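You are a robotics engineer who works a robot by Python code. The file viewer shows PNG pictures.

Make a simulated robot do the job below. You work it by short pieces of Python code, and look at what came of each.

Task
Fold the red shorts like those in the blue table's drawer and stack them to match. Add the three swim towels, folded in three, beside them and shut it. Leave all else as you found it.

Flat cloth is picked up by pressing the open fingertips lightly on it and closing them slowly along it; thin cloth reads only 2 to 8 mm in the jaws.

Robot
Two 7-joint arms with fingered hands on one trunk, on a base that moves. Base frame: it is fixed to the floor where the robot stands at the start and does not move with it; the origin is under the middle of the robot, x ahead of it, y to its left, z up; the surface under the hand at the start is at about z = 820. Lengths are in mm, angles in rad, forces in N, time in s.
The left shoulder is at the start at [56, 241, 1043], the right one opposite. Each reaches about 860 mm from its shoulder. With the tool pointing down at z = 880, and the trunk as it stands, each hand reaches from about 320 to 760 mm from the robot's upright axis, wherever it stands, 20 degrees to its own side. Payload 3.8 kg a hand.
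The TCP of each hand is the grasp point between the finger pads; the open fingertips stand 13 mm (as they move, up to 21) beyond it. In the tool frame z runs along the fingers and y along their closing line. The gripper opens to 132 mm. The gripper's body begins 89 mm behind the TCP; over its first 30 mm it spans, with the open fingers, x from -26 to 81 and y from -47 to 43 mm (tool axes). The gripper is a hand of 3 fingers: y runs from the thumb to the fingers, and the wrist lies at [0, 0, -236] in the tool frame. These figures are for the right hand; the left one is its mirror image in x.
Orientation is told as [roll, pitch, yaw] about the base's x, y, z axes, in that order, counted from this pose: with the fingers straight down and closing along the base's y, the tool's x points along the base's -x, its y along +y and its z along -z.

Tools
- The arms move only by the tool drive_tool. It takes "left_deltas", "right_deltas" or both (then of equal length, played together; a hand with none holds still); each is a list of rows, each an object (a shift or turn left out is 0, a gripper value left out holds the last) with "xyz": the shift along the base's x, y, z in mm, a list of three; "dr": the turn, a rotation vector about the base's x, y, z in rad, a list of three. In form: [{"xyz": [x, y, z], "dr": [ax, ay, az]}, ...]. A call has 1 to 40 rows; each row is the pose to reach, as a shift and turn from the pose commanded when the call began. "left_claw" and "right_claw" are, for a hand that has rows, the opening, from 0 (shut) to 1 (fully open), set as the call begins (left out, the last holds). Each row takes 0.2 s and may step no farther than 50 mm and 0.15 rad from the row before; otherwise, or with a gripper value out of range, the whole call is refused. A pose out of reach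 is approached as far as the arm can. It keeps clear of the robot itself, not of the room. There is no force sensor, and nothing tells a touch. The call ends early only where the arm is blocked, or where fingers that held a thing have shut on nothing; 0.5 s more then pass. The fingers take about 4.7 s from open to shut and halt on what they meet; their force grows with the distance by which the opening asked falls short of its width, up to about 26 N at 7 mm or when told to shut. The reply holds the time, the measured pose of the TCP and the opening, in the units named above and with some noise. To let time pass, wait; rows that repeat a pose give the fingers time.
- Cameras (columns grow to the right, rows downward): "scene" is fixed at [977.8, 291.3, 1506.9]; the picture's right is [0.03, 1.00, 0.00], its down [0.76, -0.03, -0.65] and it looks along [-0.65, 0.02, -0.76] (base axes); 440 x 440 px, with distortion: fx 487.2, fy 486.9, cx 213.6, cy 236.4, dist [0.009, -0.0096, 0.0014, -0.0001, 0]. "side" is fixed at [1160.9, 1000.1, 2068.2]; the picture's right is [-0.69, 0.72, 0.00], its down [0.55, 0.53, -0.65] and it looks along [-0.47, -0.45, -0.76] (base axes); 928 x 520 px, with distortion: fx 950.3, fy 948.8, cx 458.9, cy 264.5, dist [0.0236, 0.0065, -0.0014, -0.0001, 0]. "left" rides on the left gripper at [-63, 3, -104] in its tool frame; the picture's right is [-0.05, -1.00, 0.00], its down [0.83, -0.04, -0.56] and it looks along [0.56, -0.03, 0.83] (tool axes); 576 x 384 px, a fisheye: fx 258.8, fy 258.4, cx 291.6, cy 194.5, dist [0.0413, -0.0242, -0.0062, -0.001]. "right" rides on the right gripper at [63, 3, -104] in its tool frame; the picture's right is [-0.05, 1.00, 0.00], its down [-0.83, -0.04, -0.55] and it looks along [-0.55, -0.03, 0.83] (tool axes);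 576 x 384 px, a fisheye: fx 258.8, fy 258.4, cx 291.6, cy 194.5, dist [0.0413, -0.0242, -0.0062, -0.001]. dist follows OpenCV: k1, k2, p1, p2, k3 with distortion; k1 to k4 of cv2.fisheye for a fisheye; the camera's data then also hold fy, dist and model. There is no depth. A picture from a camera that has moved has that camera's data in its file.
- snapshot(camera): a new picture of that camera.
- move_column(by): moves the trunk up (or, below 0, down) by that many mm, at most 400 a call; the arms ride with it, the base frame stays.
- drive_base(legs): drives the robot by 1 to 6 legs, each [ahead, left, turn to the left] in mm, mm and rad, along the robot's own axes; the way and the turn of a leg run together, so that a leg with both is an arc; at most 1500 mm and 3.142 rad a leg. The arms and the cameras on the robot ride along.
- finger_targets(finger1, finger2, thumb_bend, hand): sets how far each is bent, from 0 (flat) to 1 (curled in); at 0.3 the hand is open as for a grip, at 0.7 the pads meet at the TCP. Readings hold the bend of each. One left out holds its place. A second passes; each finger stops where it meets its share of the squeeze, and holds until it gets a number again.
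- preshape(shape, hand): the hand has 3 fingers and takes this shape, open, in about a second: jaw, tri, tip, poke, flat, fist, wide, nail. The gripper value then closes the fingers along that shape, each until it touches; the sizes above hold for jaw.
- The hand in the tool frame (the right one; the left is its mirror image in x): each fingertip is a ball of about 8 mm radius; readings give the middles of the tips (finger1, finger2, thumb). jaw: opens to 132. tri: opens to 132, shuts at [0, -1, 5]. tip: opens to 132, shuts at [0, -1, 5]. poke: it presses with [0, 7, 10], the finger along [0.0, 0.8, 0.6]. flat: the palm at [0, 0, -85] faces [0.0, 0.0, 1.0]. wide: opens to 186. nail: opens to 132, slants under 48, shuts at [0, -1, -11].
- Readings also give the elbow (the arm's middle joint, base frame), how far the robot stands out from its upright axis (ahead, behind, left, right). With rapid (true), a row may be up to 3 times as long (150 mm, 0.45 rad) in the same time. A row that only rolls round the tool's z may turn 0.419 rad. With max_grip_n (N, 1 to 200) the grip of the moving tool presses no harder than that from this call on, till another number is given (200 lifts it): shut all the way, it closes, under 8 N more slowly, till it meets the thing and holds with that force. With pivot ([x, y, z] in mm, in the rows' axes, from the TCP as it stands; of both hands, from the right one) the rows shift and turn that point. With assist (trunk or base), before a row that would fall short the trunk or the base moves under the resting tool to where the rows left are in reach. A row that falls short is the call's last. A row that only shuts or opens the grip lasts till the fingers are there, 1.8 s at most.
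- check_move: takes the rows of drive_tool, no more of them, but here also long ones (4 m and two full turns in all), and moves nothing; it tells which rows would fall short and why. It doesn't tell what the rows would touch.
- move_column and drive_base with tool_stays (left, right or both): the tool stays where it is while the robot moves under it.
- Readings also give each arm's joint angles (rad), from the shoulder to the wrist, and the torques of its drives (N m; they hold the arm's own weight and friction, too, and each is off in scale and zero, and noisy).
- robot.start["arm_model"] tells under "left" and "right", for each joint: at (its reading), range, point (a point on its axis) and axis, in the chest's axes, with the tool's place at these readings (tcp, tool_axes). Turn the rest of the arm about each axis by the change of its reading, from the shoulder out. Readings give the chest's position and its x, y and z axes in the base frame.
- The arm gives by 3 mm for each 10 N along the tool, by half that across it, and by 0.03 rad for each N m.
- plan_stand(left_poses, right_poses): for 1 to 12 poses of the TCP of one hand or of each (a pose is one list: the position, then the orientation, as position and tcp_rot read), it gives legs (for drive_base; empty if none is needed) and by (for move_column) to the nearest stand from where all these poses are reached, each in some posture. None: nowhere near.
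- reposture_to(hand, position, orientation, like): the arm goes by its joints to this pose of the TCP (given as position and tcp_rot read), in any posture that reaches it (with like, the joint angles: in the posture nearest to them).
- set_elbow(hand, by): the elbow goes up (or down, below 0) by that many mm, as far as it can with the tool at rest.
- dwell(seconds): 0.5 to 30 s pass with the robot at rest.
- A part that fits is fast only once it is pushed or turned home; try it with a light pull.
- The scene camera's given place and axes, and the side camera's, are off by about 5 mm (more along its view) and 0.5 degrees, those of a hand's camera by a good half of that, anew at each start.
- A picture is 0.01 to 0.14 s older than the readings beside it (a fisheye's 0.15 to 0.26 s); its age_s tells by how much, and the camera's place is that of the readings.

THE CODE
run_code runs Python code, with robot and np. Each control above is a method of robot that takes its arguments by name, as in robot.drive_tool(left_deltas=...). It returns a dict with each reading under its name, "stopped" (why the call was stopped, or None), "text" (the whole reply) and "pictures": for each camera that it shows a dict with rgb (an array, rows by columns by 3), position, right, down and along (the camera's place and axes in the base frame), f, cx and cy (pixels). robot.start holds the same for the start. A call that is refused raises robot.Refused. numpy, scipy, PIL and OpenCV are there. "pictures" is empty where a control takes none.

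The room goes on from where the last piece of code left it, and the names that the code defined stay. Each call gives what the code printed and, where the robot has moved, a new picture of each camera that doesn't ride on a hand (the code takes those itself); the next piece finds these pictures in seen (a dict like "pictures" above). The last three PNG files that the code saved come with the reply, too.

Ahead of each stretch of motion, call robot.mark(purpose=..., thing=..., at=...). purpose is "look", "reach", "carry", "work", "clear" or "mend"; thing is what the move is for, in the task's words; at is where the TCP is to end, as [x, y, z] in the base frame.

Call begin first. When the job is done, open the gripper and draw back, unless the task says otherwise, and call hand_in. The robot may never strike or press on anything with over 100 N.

Request:
begin()

```text
The code runs in /workdir/runs/start0.
time_s: 0.0
left_position: [345.0, 421.6, 987.2]
left_tcp_rot: [-0.004, -0.003, 0.004]
left_width: 131.9
left_shape: jaw
left_bend: [0.3, 0.3, 0.3]
left_fingertips: [[-12.3, 73.6, 5.3], [11.7, 73.7, 4.8], [0.2, -75.1, 4.4]]
left_joint angles: [-0.887, 1.744, 1.829, 1.998, -1.159, 1.843, -1.005]
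left_joint torques: [2.83, 0.56, 5.8, -1.79, -0.03, 0.0, 0.03]
left_elbow: [90.0, 550.1, 1131.0]
right_position: [372.1, 25.3, 1010.6]
right_tcp_rot: [0.01, 0.002, -0.003]
right_width: 131.9
right_shape: jaw
right_bend: [0.3, 0.3, 0.3]
right_fingertips: [[12.1, 73.8, 5.1], [-12.3, 74.1, 4.5], [-0.5, -75.4, 3.9]]
right_joint angles: [2.457, 0.747, -1.187, 1.833, 2.053, -1.705, 0.133]
right_joint torques: [10.59, 3.14, 7.29, -1.93, 0.0, -0.06, -0.04]
right_elbow: [384.9, -271.0, 1190.0]
trunk travel left (down, up): [-339.0, 142.0]
robot x, y, heading: [-3.2, -1.9, 0.0]
stands out: [460.0, 280.0, 620.0, 330.0]
chest position: [48.7, -0.2, 1038.8]
chest axes: [[0.8667, 0.0, -0.4988], [0.0, 1.0, 0.0], [0.4988, 0.0, 0.8667]]
at 0 s; pictures: scene, side
```

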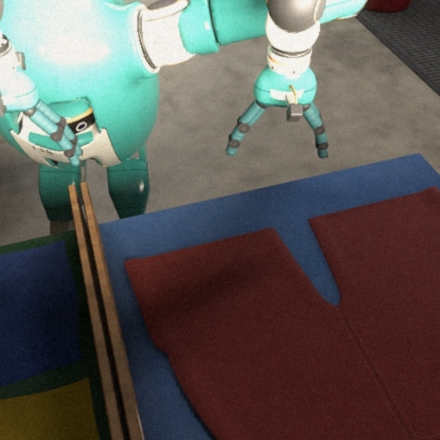

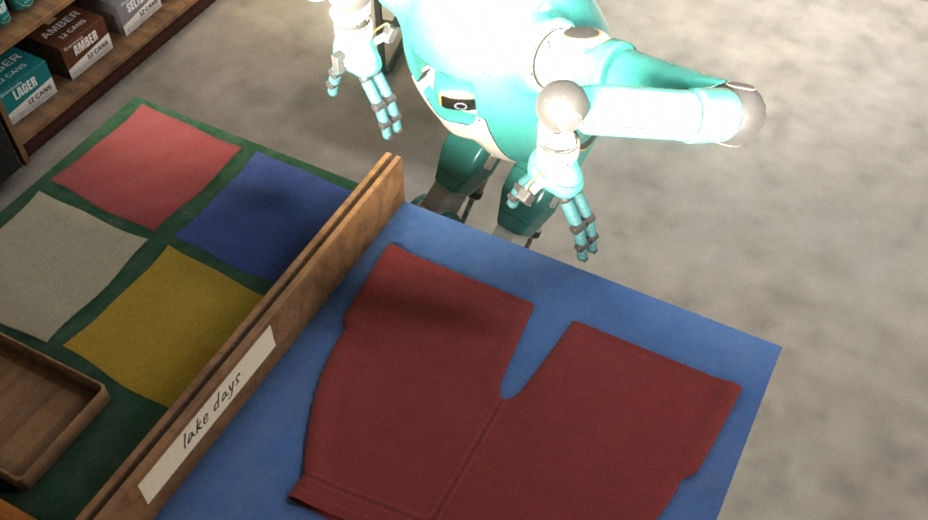

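```python
from PIL import Image
import cv2, json
print(robot.start.keys())
print(robot.start['text'] if 'text' in robot.start else '')
P={}
for c in ['scene','side','left','right']:
    r=robot.snapshot(camera=c)
    P[c]=r['pictures'][c]
    print(c,{k:v for k,v in P[c].items() if k!='rgb'})
def save(p,name,s=2):
    im=Image.fromarray(p['rgb'] if isinstance(p,dict) else p)
    im=im.resize((int(im.width*s),int(im.height*s)),Image.LANCZOS); im.save(name)
save(P['left'],'l.png');save(P['right'],'r.png');save(P['side'],'s.png')
print(robot.start['arm_model'])
```

```text
dict_keys(['stopped', 'text', 'time_s', 'left_position', 'left_tcp_rot', 'left_width', 'left_shape', 'left_bend', 'left_fingertips', 'left_joint angles', 'left_joint torques', 'left_elbow', 'right_position', 'right_tcp_rot', 'right_width', 'right_shape', 'right_bend', 'right_fingertips', 'right_joint angles', 'right_joint torques', 'right_elbow', 'trunk travel left (down, up)', 'robot x, y, heading', 'stands out', 'chest position', 'chest axes', 'pictures', 'arm_model'])
time_s: 0.0
left_position: [345.0, 421.6, 987.2]
left_tcp_rot: [-0.004, -0.003, 0.004]
left_width: 131.9
left_shape: jaw
left_bend: [0.3, 0.3, 0.3]
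left_fingertips: [[-12.3, 73.6, 5.3], [11.7, 73.7, 4.8], [0.2, -75.1, 4.4]]
left_joint angles: [-0.887, 1.744, 1.829, 1.998, -1.159, 1.843, -1.005]
left_joint torques: [2.83, 0.56, 5.8, -1.79, -0.03, 0.0, 0.03]
left_elbow: [90.0, 550.1, 1131.0]
right_position: [372.1, 25.3, 1010.6]
right_tcp_rot: [0.01, 0.002, -0.003]
right_width: 131.9
right_shape: jaw
right_bend: [0.3, 0.3, 0.3]
right_fingertips: [[12.1, 73.8, 5.1], [-12.3, 74.1, 4.5], [-0.5, -75.4, 3.9]]
right_joint angles: [2.457, 0.747, -1.187, 1.833, 2.053, -1.705, 0.133]
right_joint torques: [10.59, 3.14, 7.29, -1.93, 0.0, -0.06, -0.04]
right_elbow: [384.9, -271.0, 1190.0]
trunk travel left (down, up): [-339.0, 142.0]
robot x, y, heading: [-3.2, -1.9, 0.0]
stands out: [460.0, 280.0, 620.0, 330.0]
chest position: [48.7, -0.2, 1038.8]
chest axes: [[0.8667, 0.0, -0.4988], [0.0, 1.0, 0.0], [0.4988, 0.0, 0.8667]]
scene {'position': array([ 977.8,  291.3, 1506.9]), 'right': array([0.0341, 0.9994, 0.    ]), 'down': array([ 0.7583, -0.0259, -0.6514]), 'along': array([-0.651 ,  0.0222, -0.7587]), 'f': 487.2, 'cx': 213.6, 'cy': 236.4, 'fy': 486.9, 'dist': array([ 0.009 , -0.0096,  0.0014, -0.0001,  0.    ]), 'model': 'radial', 'age_s': 0.044}
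side {'position': array([1160.9, 1000.1, 2068.2]), 'right': array([-0.6909,  0.7229,  0.    ]), 'down': array([ 0.5515,  0.5271, -0.6466]), 'along': array([-0.4674, -0.4467, -0.7629]), 'f': 950.3, 'cx': 458.9, 'cy': 264.5, 'fy': 948.8, 'dist': array([ 0.0236,  0.0065, -0.0014, -0.0001,  0.    ]), 'model': 'radial', 'age_s': 0.064}
left {'position': array([ 406.8,  426. , 1092.2]), 'right': array([ 0.056 , -0.9984,  0.0043]), 'down': array([-0.8326, -0.0444,  0.5522]), 'along': array([-0.5511, -0.0345, -0.8337]), 'f': 258.8, 'cx': 291.6, 'cy': 194.5, 'fy': 258.4, 'dist': array([ 0.0413, -0.0242, -0.0062, -0.001 ]), 'model': 'fisheye', 'age_s': 0.255}
right {'position': array([ 309.3,   27.4, 1114.4]), 'right': array([0.0542, 0.9985, 0.0096]), 'down': array([ 0.8311, -0.0505,  0.5539]), 'along': array([ 0.5536, -0.022 , -0.8325]), 'f': 258.8, 'cx': 291.6, 'cy': 194.5, 'fy': 258.4, 'dist': array([ 0.0413, -0.0242, -0.0062, -0.001 ]), 'model': 'fisheye', 'age_s': 0.23}
{'left': {'at': [-0.88628, 1.74411, 1.82876, 1.9984, -1.15855, 1.84237, -1.00548], 'range': [[-1.15192, 2.96706], [-0.40143, 2.56563], [-2.56563, 2.56563], [0.03491, 2.51327], [-2.86234, 2.86234], [-2.00713, 2.00713], [-3.00197, 3.00197]], 'point': [[20.0, 173.9, 0.0], [4.2, 240.7, 7.2], [-5.3, 334.6, 28.1], [-10.2, 550.3, 100.9], [48.6, 526.1, 177.7], [164.0, 422.3, 307.6], [191.5, 422.1, 260.0]], 'axis': [[0.0, -0.9553, -0.2955], [0.6323, 0.229, -0.7401], [0.0979, -0.9713, -0.2168], [0.8074, 0.2049, -0.5532], [-0.57, 0.5127, -0.642], [0.4629, 0.846, 0.2647], [-0.5011, 0.0034, 0.8654]], 'slides': [False, False, False, False, False, False, False], 'tcp': [282.4, 421.5, 103.1], 'tool_axes': [[-0.8654, -0.003, -0.5011], [-0.0009, 1.0, -0.0045], [0.5011, -0.0034, -0.8654]]}, 'right': {'at': [2.45742, 0.74787, -1.18647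, 1.8326, 2.05286, -1.70554, 0.13334], 'range': [[-1.15192, 2.96706], [-0.40143, 2.56563], [-2.56563, 2.56563], [0.03491, 2.51327], [-2.86234, 2.86234], [-2.00713, 2.00713], [-3.00197, 3.00197]], 'point': [[20.0, -173.9, 0.0], [32.9, -232.2, 34.6], [88.0, -252.3, 111.5], [215.5, -270.6, 299.2], [214.0, -175.8, 329.9], [177.0, 22.8, 342.3], [204.3, 23.4, 294.6]], 'axis': [[0.0, -0.9553, 0.2955], [0.775, -0.1868, -0.6038], [0.5697, -0.2072, 0.7953], [-0.821, -0.187, 0.5394], [-0.1831, 0.9812, 0.0614], [0.8598, 0.1295, 0.494], [0.497, 0.0102, -0.8677]], 'slides': [False, False, False, False, False, False, False], 'tcp': [294.4, 25.2, 137.2], 'tool_axes': [[-0.8677, 0.0034, -0.497], [-0.0021, 1.0, 0.0106], [0.497, 0.0102, -0.8677]]}}
at 0 s; pictures: l.png, r.png, s.png
```

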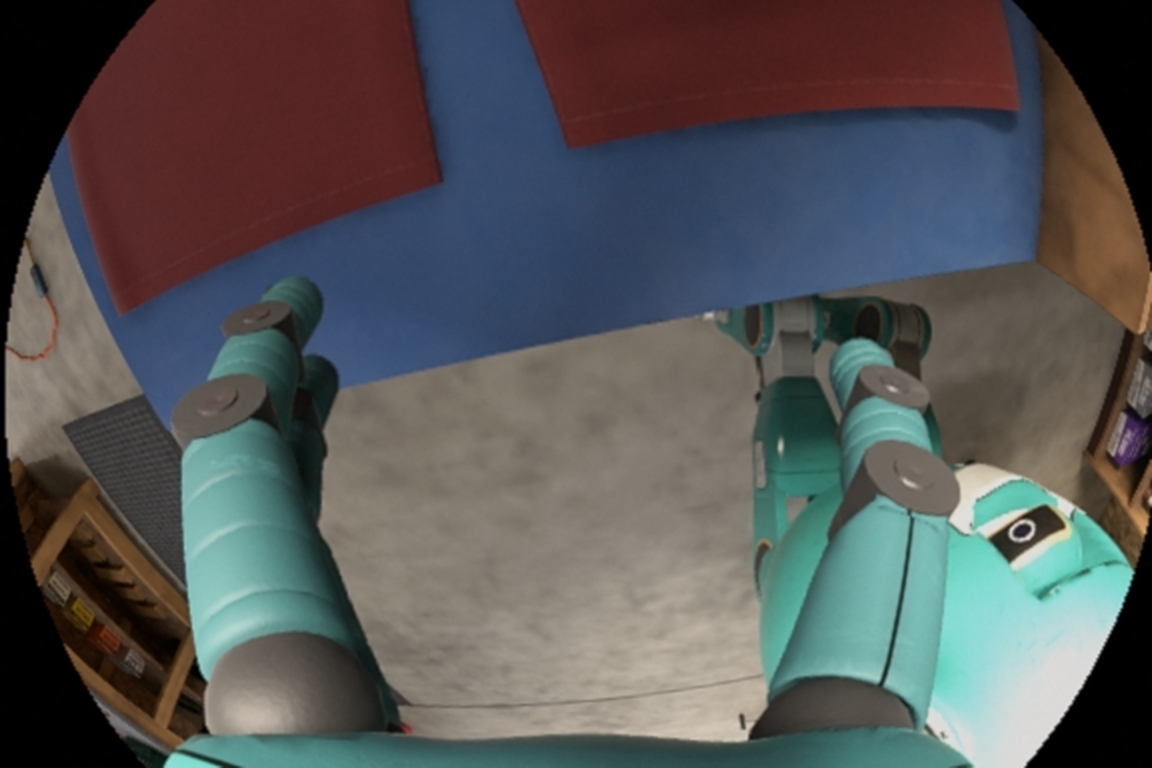

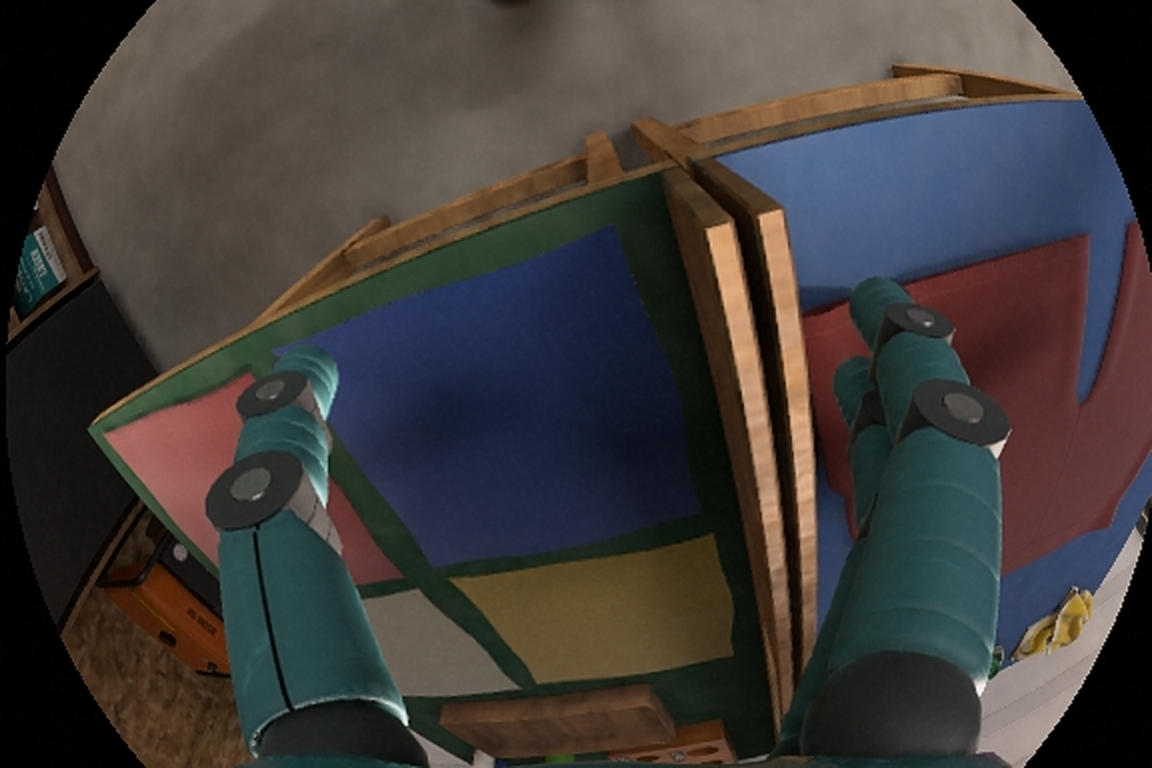

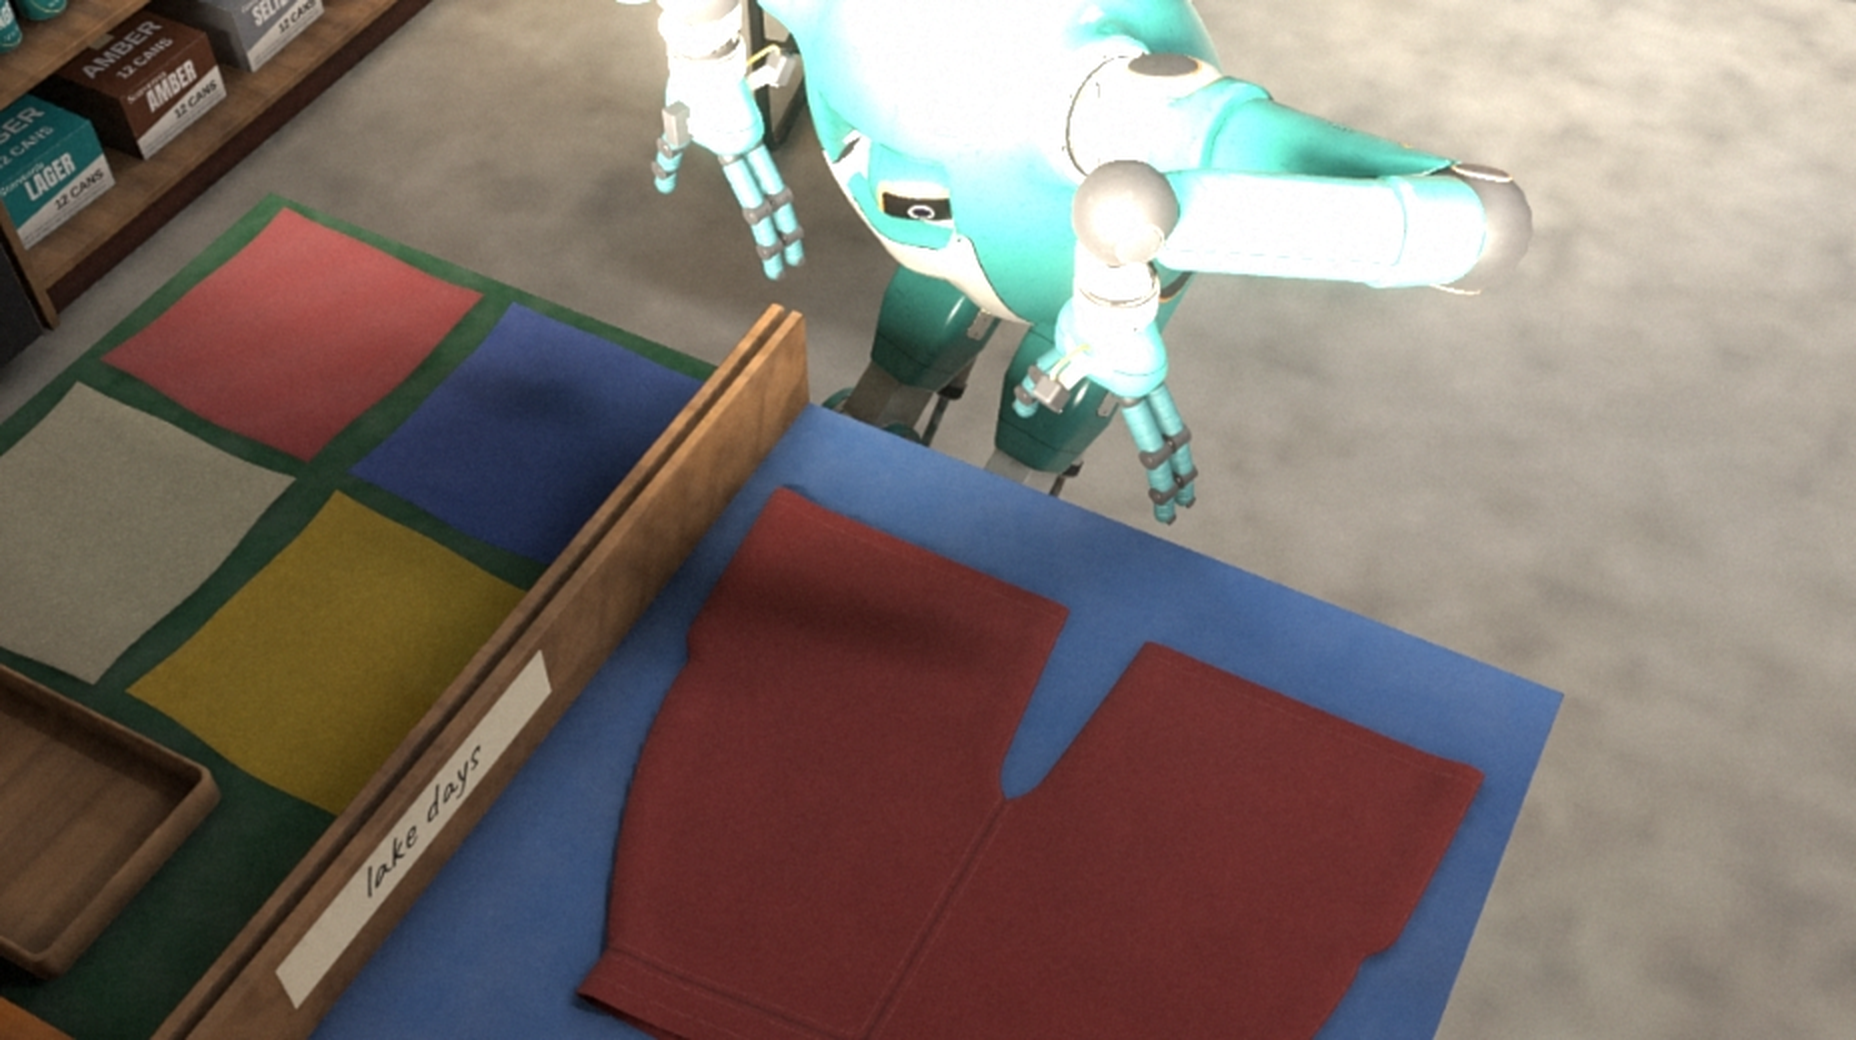

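```python
from scipy.spatial.transform import Rotation as Rot
def camR(p):
    R=np.array([p['right'],p['down'],p['along']],float)
    U,_,Vt=np.linalg.svd(R); return U@Vt
def proj(p,X):
    X=np.atleast_2d(np.array(X,float))
    C=(X-np.array(p['position']))@camR(p).T
    fx=p['f'];fy=p.get('fy',fx);d=p['dist']
    if p['model']=='fisheye':
        r=np.hypot(C[:,0],C[:,1]);th=np.arctan2(r,C[:,2])
        td=th*(1+d[0]*th**2+d[1]*th**4+d[2]*th**6+d[3]*th**8)
        s=td/np.maximum(r,1e-9)
        u=fx*C[:,0]*s+p['cx'];v=fy*C[:,1]*s+p['cy']
        bad=th>1.35
    else:
        z=np.maximum(C[:,2],1e-6);x=C[:,0]/z;y=C[:,1]/z;r2=x*x+y*y
        k=1+d[0]*r2+d[1]*r2**2+d[4]*r2**3
        xd=x*k+2*d[2]*x*y+d[3]*(r2+2*x*x);yd=y*k+d[2]*(r2+2*y*y)+2*d[3]*x*y
        u=fx*xd+p['cx'];v=fy*yd+p['cy'];bad=(C[:,2]<=0)|(r2>1.5)
    u=np.where(bad,-1e4,u);v=np.where(bad,-1e4,v)
    return np.stack([u,v],1)
def ray(p,uv):
    uv=np.atleast_2d(np.array(uv,float))
    K=np.array([[p['f'],0,p['cx']],[0,p.get('fy',p['f']),p['cy']],[0,0,1]])
    if p['model']=='fisheye':
        x=(uv[:,0]-p['cx'])/K[0,0];y=(uv[:,1]-p['cy'])/K[1,1];td=np.hypot(x,y);d=p['dist'];th=td.copy()
        for i in range(30):
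            f=th*(1+d[0]*th**2+d[1]*th**4+d[2]*th**6+d[3]*th**8)-td
            df=1+3*d[0]*th**2+5*d[1]*th**4+7*d[2]*th**6+9*d[3]*th**8
            th=th-f/df
        s=np.sin(th)/np.maximum(td,1e-9)
        C=np.stack([x*s,y*s,np.cos(th)],1)
    else:
        n=cv2.undistortPoints(uv.reshape(-1,1,2),K,np.array(p['dist'],float)).reshape(-1,2)
        C=np.c_[n,np.ones(len(n))];C/=np.linalg.norm(C,axis=1)[:,None]
    return C@camR(p)
def onz(p,uv,z):
    d=ray(p,uv);o=np.array(p['position'],float)
    return o+d*((z-o[2])/d[:,2])[:,None]
def tri(obs):
    A=np.zeros((3,3));b=np.zeros(3);L=[]
    for p,uv in obs:
        d=ray(p,uv)[0];o=np.array(p['position'],float);M=np.eye(3)-np.outer(d,d);A+=M;b+=M@o;L.append((M,o))
    X=np.linalg.solve(A,b)
    return X,[float(np.linalg.norm(M@(X-o))) for M,o in L]
def top(p,z,xr,yr,s=1.0,grid=100,gain=1.0):
    # picture: up=+x, left=+y
    xs=np.arange(xr[1],xr[0],-1/s);ys=np.arange(yr[1],yr[0],-1/s)
    Y,X=np.meshgrid(ys,xs)
    uv=proj(p,np.stack([X.ravel(),Y.ravel(),np.full(X.size,z)],1)).astype(np.float32)
    im=cv2.remap(p['rgb'],uv[:,0].reshape(X.shape),uv[:,1].reshape(X.shape),cv2.INTER_CUBIC)
    im=np.clip(im.astype(float)*gain,0,255).astype(np.uint8)
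    im=np.ascontiguousarray(im)
    if grid:
        ov=im.copy()
        for x in np.arange(np.ceil(xr[0]/grid)*grid,xr[1],grid):
            r=int((xr[1]-x)*s);cv2.line(ov,(0,r),(im.shape[1],r),(255,255,255),1)
        for y in np.arange(np.ceil(yr[0]/grid)*grid,yr[1],grid):
            c=int((yr[1]-y)*s);cv2.line(ov,(c,0),(c,im.shape[0]),(255,255,255),1)
        im=cv2.addWeighted(im,0.75,ov,0.25,0)
        for x in np.arange(np.ceil(xr[0]/grid)*grid,xr[1],grid):
            r=int((xr[1]-x)*s);cv2.putText(im,'%d'%x,(2,r-2),0,0.4,(255,255,0),1)
        for y in np.arange(np.ceil(yr[0]/grid)*grid,yr[1],grid):
            c=int((yr[1]-y)*s);cv2.putText(im,'%d'%y,(c+2,12),0,0.4,(0,255,255),1)
    return im
def sv(im,name): Image.fromarray(im).save(name)
P0=dict(P)
sv(top(P['side'],820,(200,1300),(-800,1000),0.9,gain=1.4),'t1.png')
sv(top(P['scene'],820,(200,1000),(-200,800),1.0,gain=1.4),'t2.png')
sv(top(P['right'],820,(100,1300),(-800,1000),0.8,gain=1.4),'t3.png')
```

```text
at 0 s; pictures: t1.png, t2.png, t3.png
```

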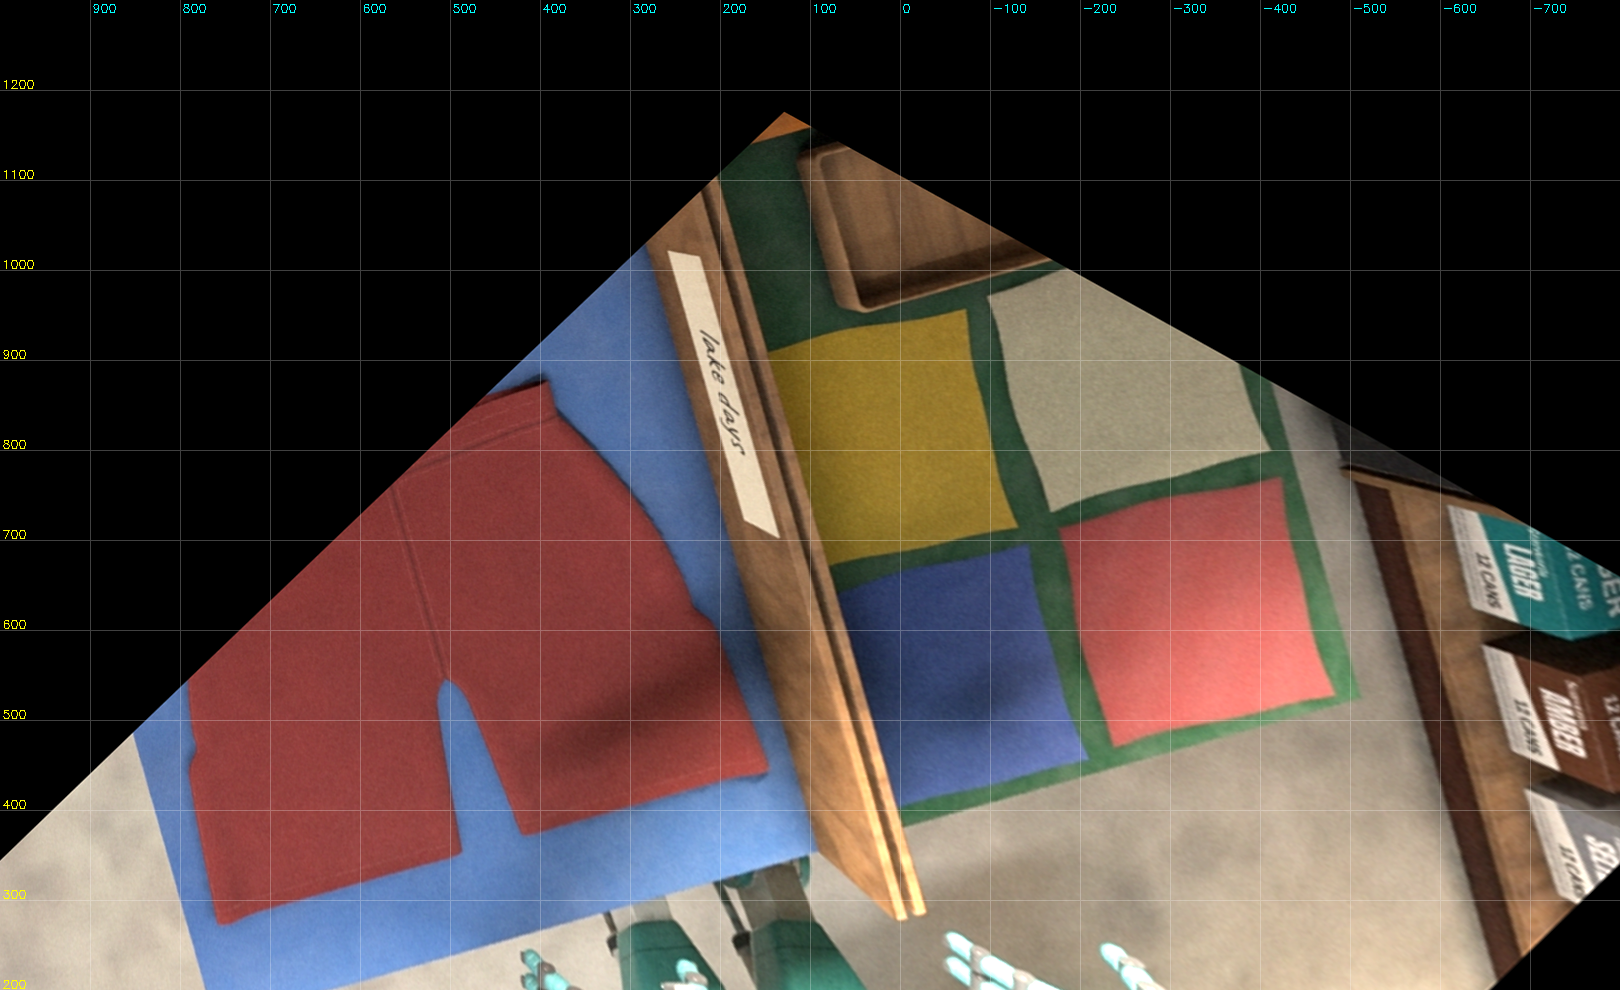

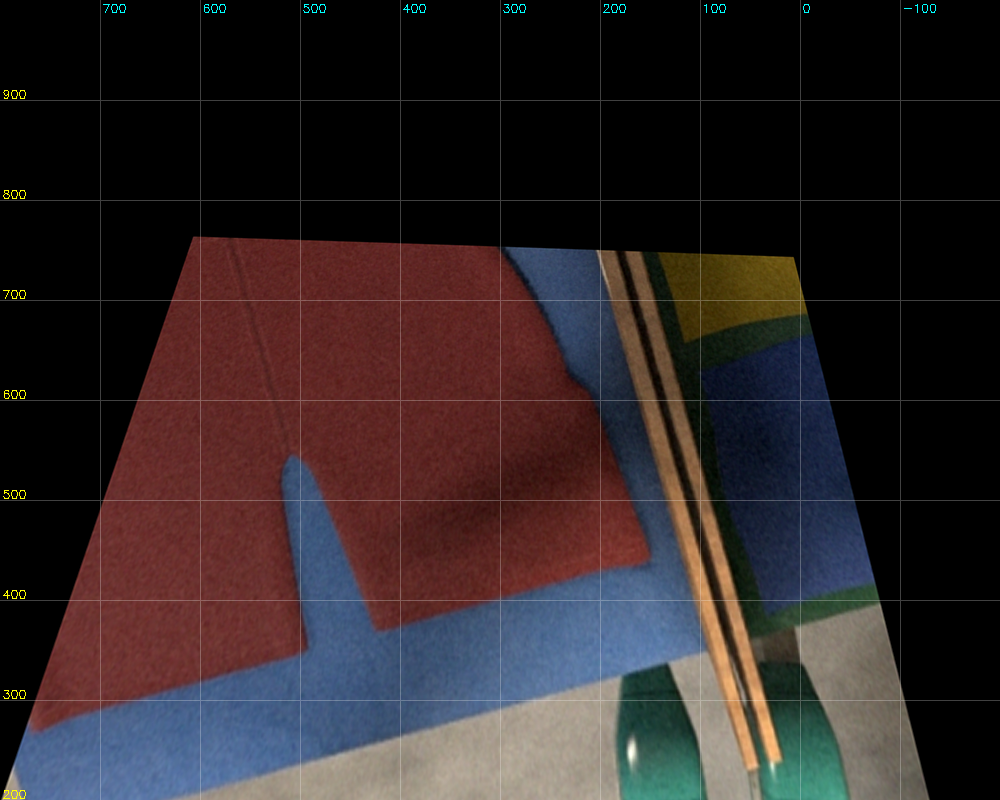

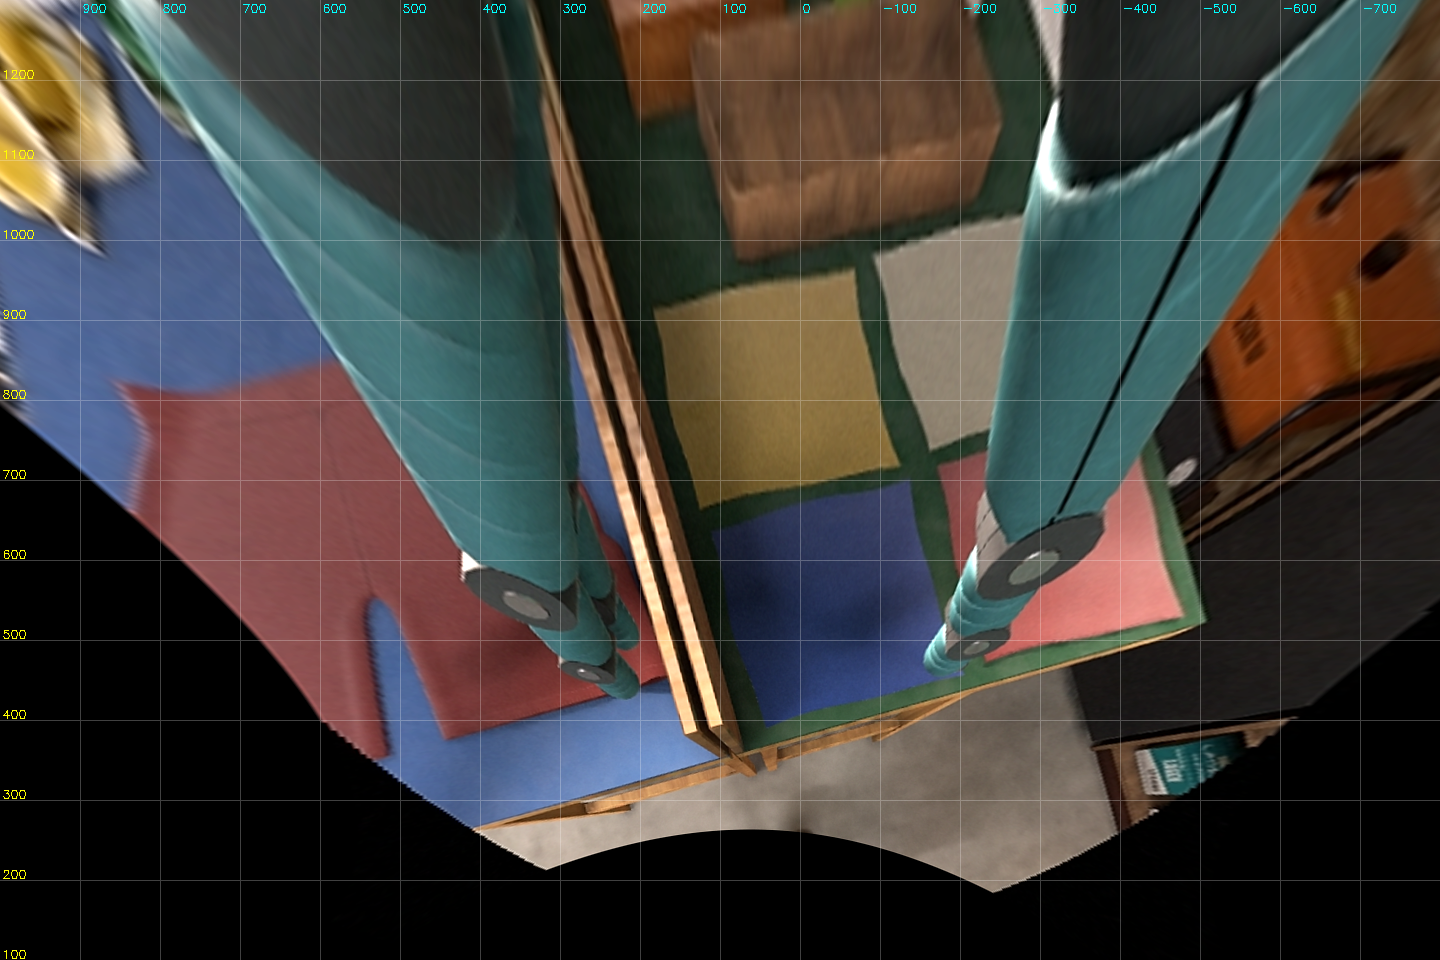

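```python
def view(p,target=None,dirn=None,fov=60,size=(900,700),gain=1.0,gamma=1.0,up=(0,0,1)):
    o=np.array(p['position'],float)
    a=np.array(dirn,float) if dirn is not None else np.array(target,float)-o
    a/=np.linalg.norm(a);r=np.cross(a,up);r/=np.linalg.norm(r);d=np.cross(a,r)
    W,H=size;f=W/2/np.tan(np.radians(fov/2))
    U,V=np.meshgrid(np.arange(W)-W/2,np.arange(H)-H/2)
    D=a[None]*f+U.ravel()[:,None]*r+V.ravel()[:,None]*d
    uv=proj(p,o+D).astype(np.float32)
    im=cv2.remap(p['rgb'],uv[:,0].reshape(H,W),uv[:,1].reshape(H,W),cv2.INTER_CUBIC)
    im=(255*np.clip((im/255.*gain),0,1)**gamma).astype(np.uint8)
    return dict(rgb=im,position=o,right=r,down=d,along=a,f=f,fy=f,cx=W/2,cy=H/2,dist=np.zeros(5),model='radial')
sv(view(P['right'],target=(1000,700,820),fov=60,gamma=0.8)['rgb'],'v1.png')
sv(view(P['right'],target=(1100,-200,820),fov=80,gamma=0.8)['rgb'],'v2.png')
sv(view(P['right'],target=(330,100,700),fov=110,up=(1,0,0),gamma=0.8,size=(1200,700))['rgb'],'v3.png')
```

```text
at 0 s; pictures: v1.png, v2.png, v3.png
```

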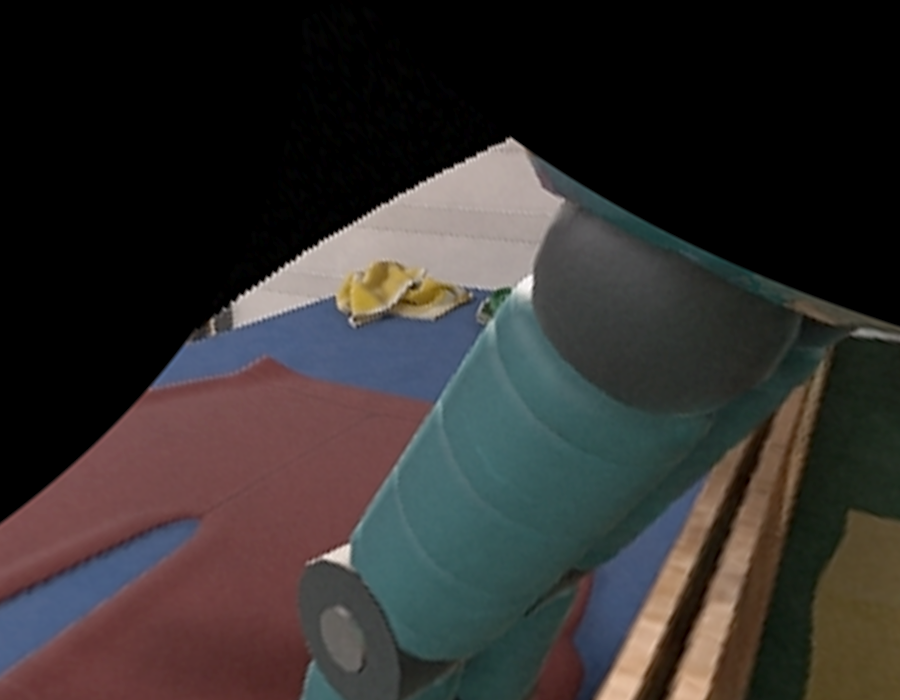

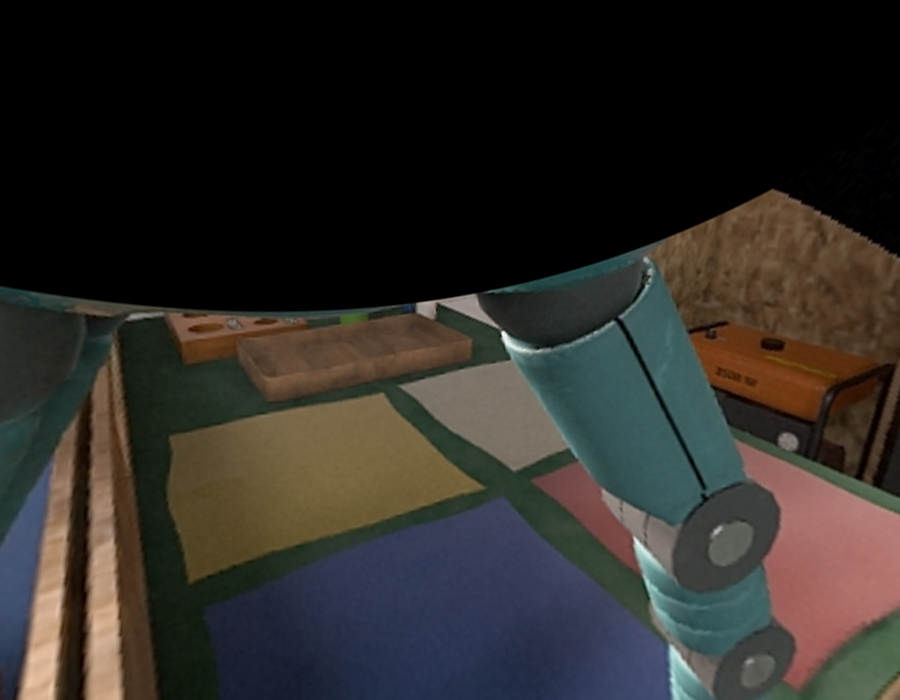

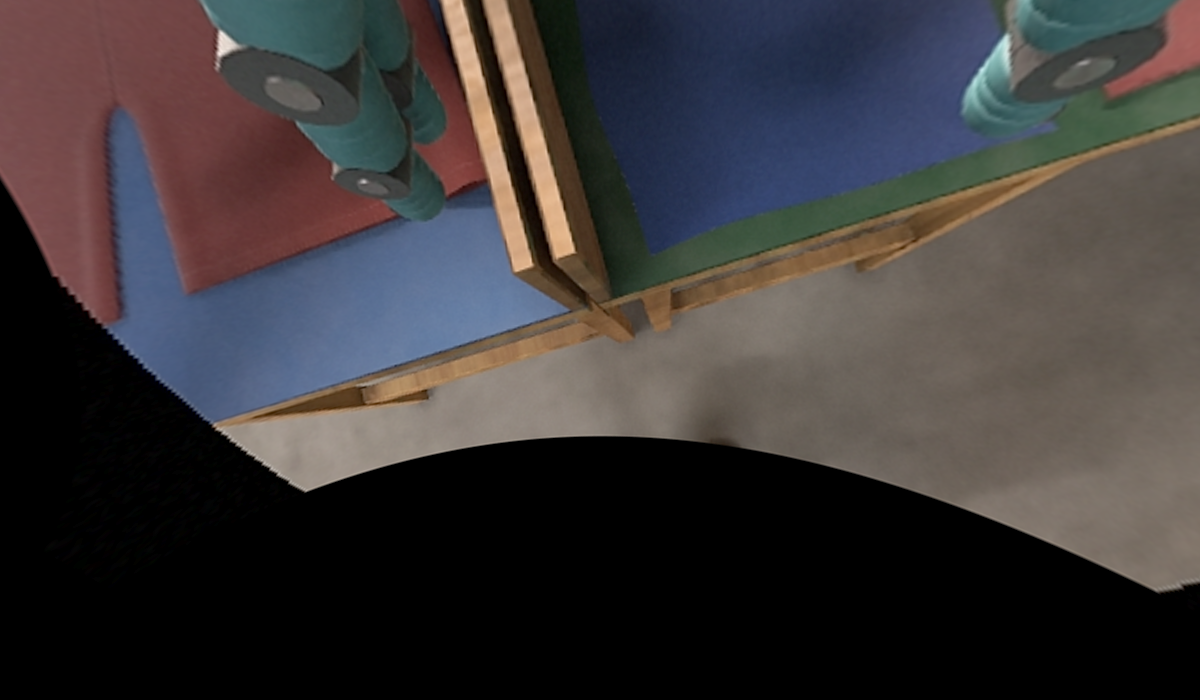

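```python
sv(top(P['side'],0,(-2000,2000),(-2000,2500),0.25,grid=500),'t1.png')
sv(top(P['left'],0,(-2000,2000),(-2000,3000),0.25,grid=500,gain=1.3),'t2.png')
sv(view(P['left'],target=(0,1800,0),fov=100,gamma=0.8,size=(1000,800))['rgb'],'v3.png')
```

```text
at 0 s; pictures: t1.png, t2.png, v3.png
```

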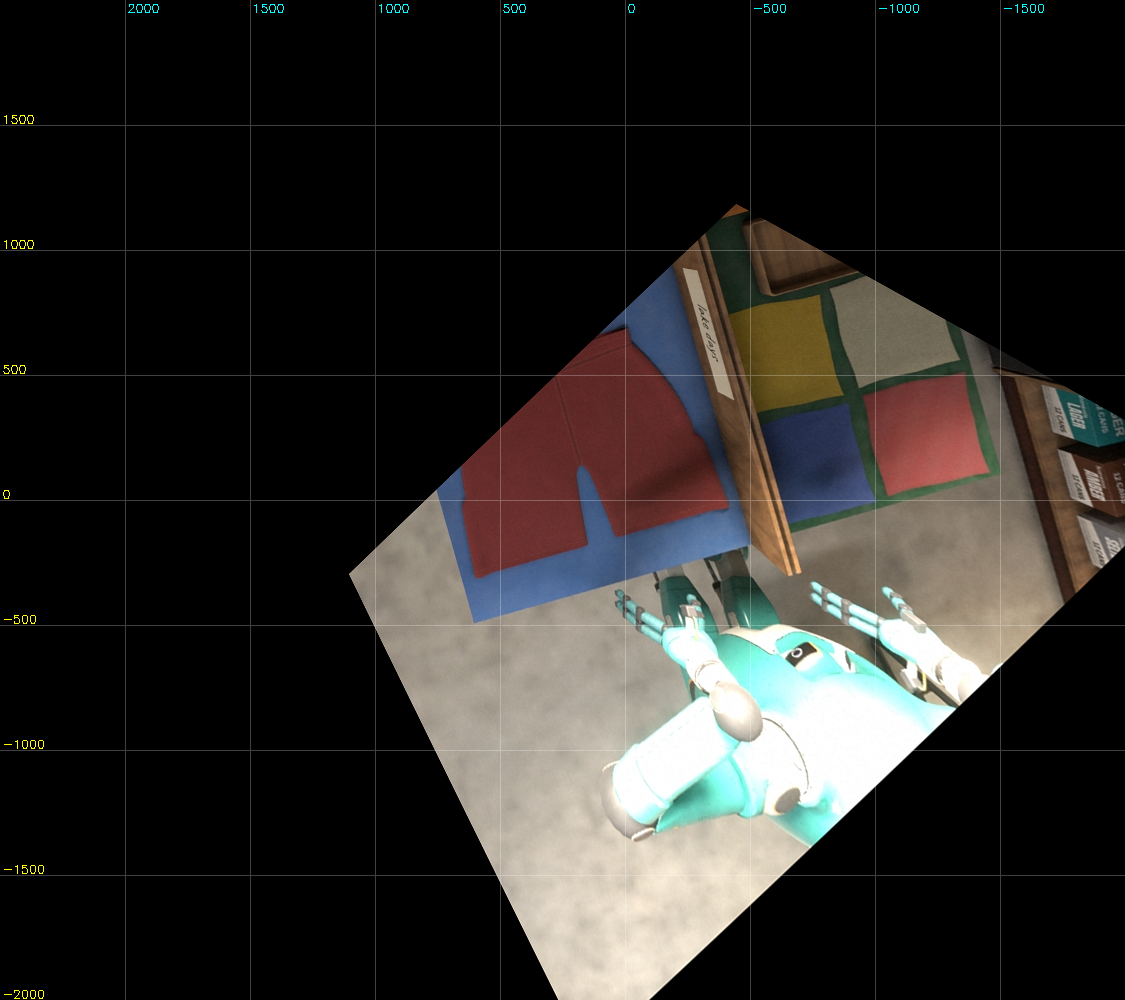

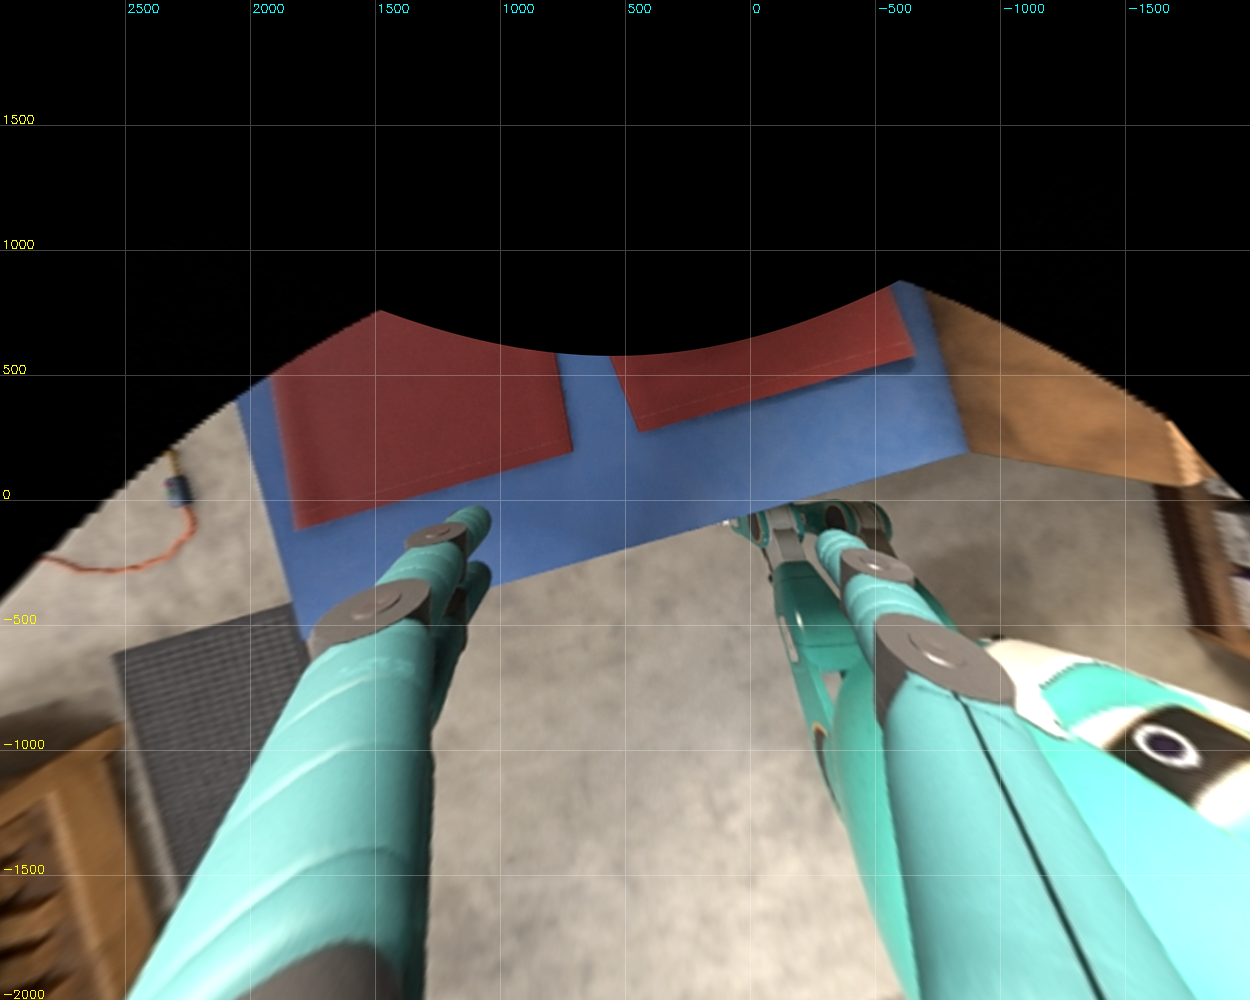

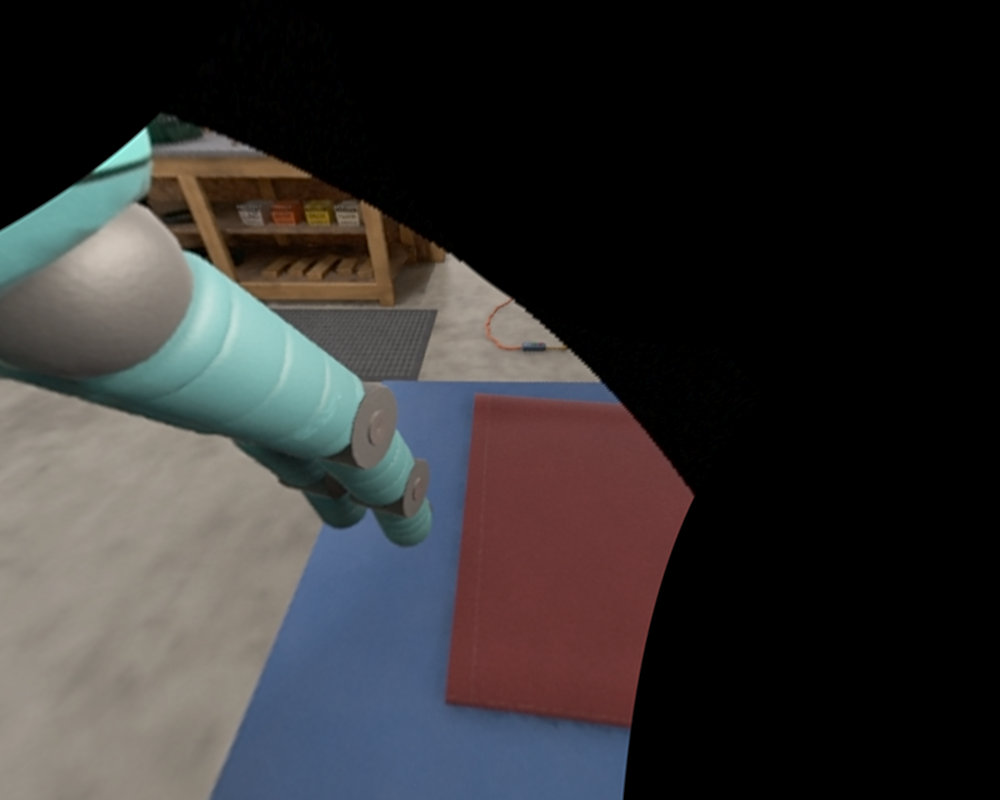

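```python
from scipy.spatial.transform import Slerp
R0=np.diag([-1.,1,-1])
def rpy2R(r): return Rot.from_euler('xyz',r).as_matrix()@R0
def R2rpy(R): return Rot.from_matrix(R@R0).as_euler('xyz')
S={'r':robot.start}
CMD={}
def sync(r,hands=('left','right')):
    S['r']=r
    for h in hands: CMD[h]=(np.array(r[h+'_position'],float),rpy2R(r[h+'_tcp_rot']))
sync(robot.start)
def brief(r=None):
    r=r or S['r']
    print('t',r['time_s'],'stopped',r['stopped'],'base',r['robot x, y, heading'],'trunk',r['trunk travel left (down, up)'])
    for h in ('left','right'):
        print(h,r[h+'_position'],r[h+'_tcp_rot'],'w',r[h+'_width'],'q',r[h+'_joint angles'],'elb',r[h+'_elbow'])
def mkrows(paths,step=45,rstep=0.14):
    # paths: {hand:[(p,R[,step]),...]} with equal numbers of waypoints
    n=len(next(iter(paths.values())));out={h:[] for h in paths};cur={h:CMD[h] for h in paths}
    for i in range(n):
        k=1
        for h in paths:
            w=paths[h][i];p=np.array(w[0],float);R=cur[h][1] if w[1] is None else w[1]
            st=w[2] if len(w)>2 else step
            k=max(k,int(np.ceil(np.linalg.norm(p-cur[h][0])/st-1e-6)),int(np.ceil(Rot.from_matrix(R@cur[h][1].T).magnitude()/rstep-1e-6)))
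        for h in paths:
            w=paths[h][i];p=np.array(w[0],float);R=cur[h][1] if w[1] is None else w[1]
            rv=Rot.from_matrix(R@cur[h][1].T).as_rotvec()
            for j in range(1,k+1):
                out[h].append((cur[h][0]+(p-cur[h][0])*j/k,Rot.from_rotvec(rv*j/k).as_matrix()@cur[h][1]))
            cur[h]=(p,R)
    return out
def deltas(h,poses):
    p0,Rc=CMD[h]
    return [{'xyz':[round(float(v),2) for v in p-p0],'dr':[round(float(v),4) for v in Rot.from_matrix(R@Rc.T).as_rotvec()]} for p,R in poses]
def play(rows,claw={},**kw):
    n=len(next(iter(rows.values())))
    for s in range(0,n,40):
        a={h+'_deltas':deltas(h,rows[h][s:s+40]) for h in rows}
        if s==0:
            for h in claw: a[h+'_claw']=claw[h]
        r=robot.drive_tool(**a,**kw);S['r']=r
        short=False
        for h in rows:
            CMD[h]=rows[h][s:s+40][-1]
            e=np.linalg.norm(np.array(r[h+'_position'])-CMD[h][0])
            if e>12: print('!! off',h,round(e,1));short=True
        if r['stopped'] or short:
            print(r['text'][:600]);sync(r,list(rows));break
    return r
def go(left=None,right=None,lc=None,rc=None,step=45,rstep=0.14,**kw):
    paths={h:v for h,v in (('left',left),('right',right)) if v is not None}
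    claw={h:v for h,v in (('left',lc),('right',rc)) if v is not None}
    return play(mkrows(paths,step,rstep),claw,**kw)
def chk(left=None,right=None,step=45,rstep=0.14):
    paths={h:v for h,v in (('left',left),('right',right)) if v is not None}
    rows=mkrows(paths,step,rstep)
    n=len(next(iter(rows.values())))
    if n>40:
        idx=np.unique(np.linspace(0,n-1,40).round().astype(int));rows={h:[rows[h][i] for i in idx] for h in rows}
    r=robot.check_move(**{h+'_deltas':deltas(h,rows[h]) for h in rows})
    print(n,'rows:',r['text']);return r
def snap(c):
    P[c]=robot.snapshot(camera=c)['pictures'][c];return P[c]
Lw=[((430,560,1200),rpy2R([0,-1.25,0.35]))]
Rw=[((400,-260,1130),rpy2R([0,-0.3,0.55]))]
chk(Lw,Rw)
```

```text
10 rows: every row is in reach
left fingertips at the last pose, as now bent (base frame): [[413.0, 632.0, 1210.0], [405.0, 630.0, 1187.0], [459.0, 491.0, 1199.0]]
right fingertips at the last pose, as now bent (base frame): [[353.0, -202.0, 1122.0], [373.0, -190.0, 1129.0], [440.0, -323.0, 1126.0]]
at 0 s; pictures: scene, side
```

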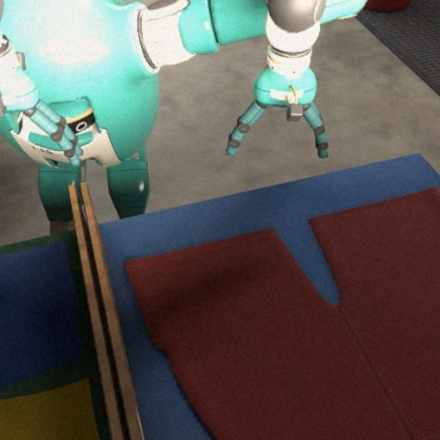

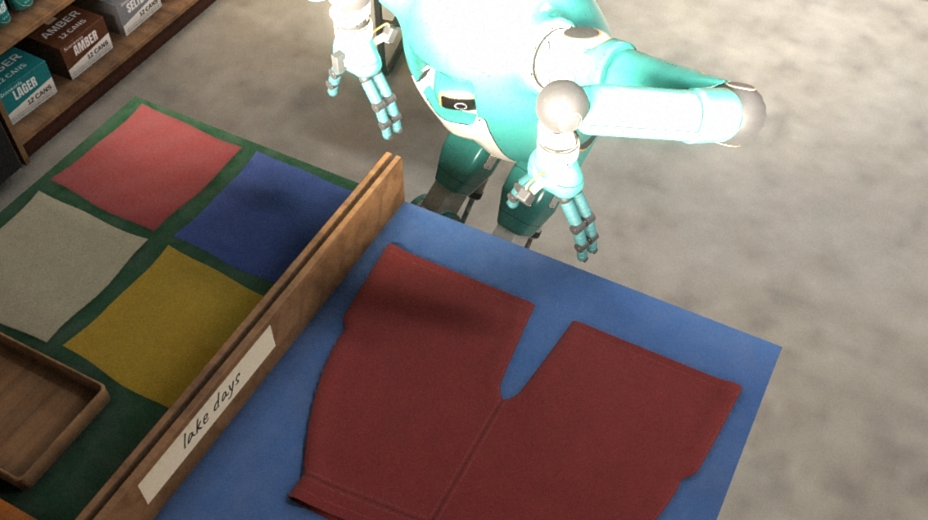

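```python
robot.mark(purpose='look',thing='swim towels and the way to the drawer',at=[430,560,1200])
r=go(Lw,Rw);brief()
robot.snapshot(camera='left')
save(snap('left'),'l.png');save(snap('right'),'r.png')
P1=dict(P)
```

```text
t 2.6 stopped None base [-3.1, -1.9, 0.0] trunk [-339.0, 142.0]
left [430.3, 559.8, 1200.0] [0.007, -1.25, 0.344] w 131.9 q [-0.6, 1.447, 1.887, 2.044, -1.862, 1.234, -0.929] elb [3.9, 558.2, 1081.0]
right [400.1, -260.2, 1130.4] [0.0, -0.302, 0.548] w 131.9 q [2.346, 1.632, -0.852, 1.953, 2.128, -1.925, -1.038] elb [227.9, -503.2, 1168.9]
at 3 s; pictures: scene, side, l.png, r.png
```

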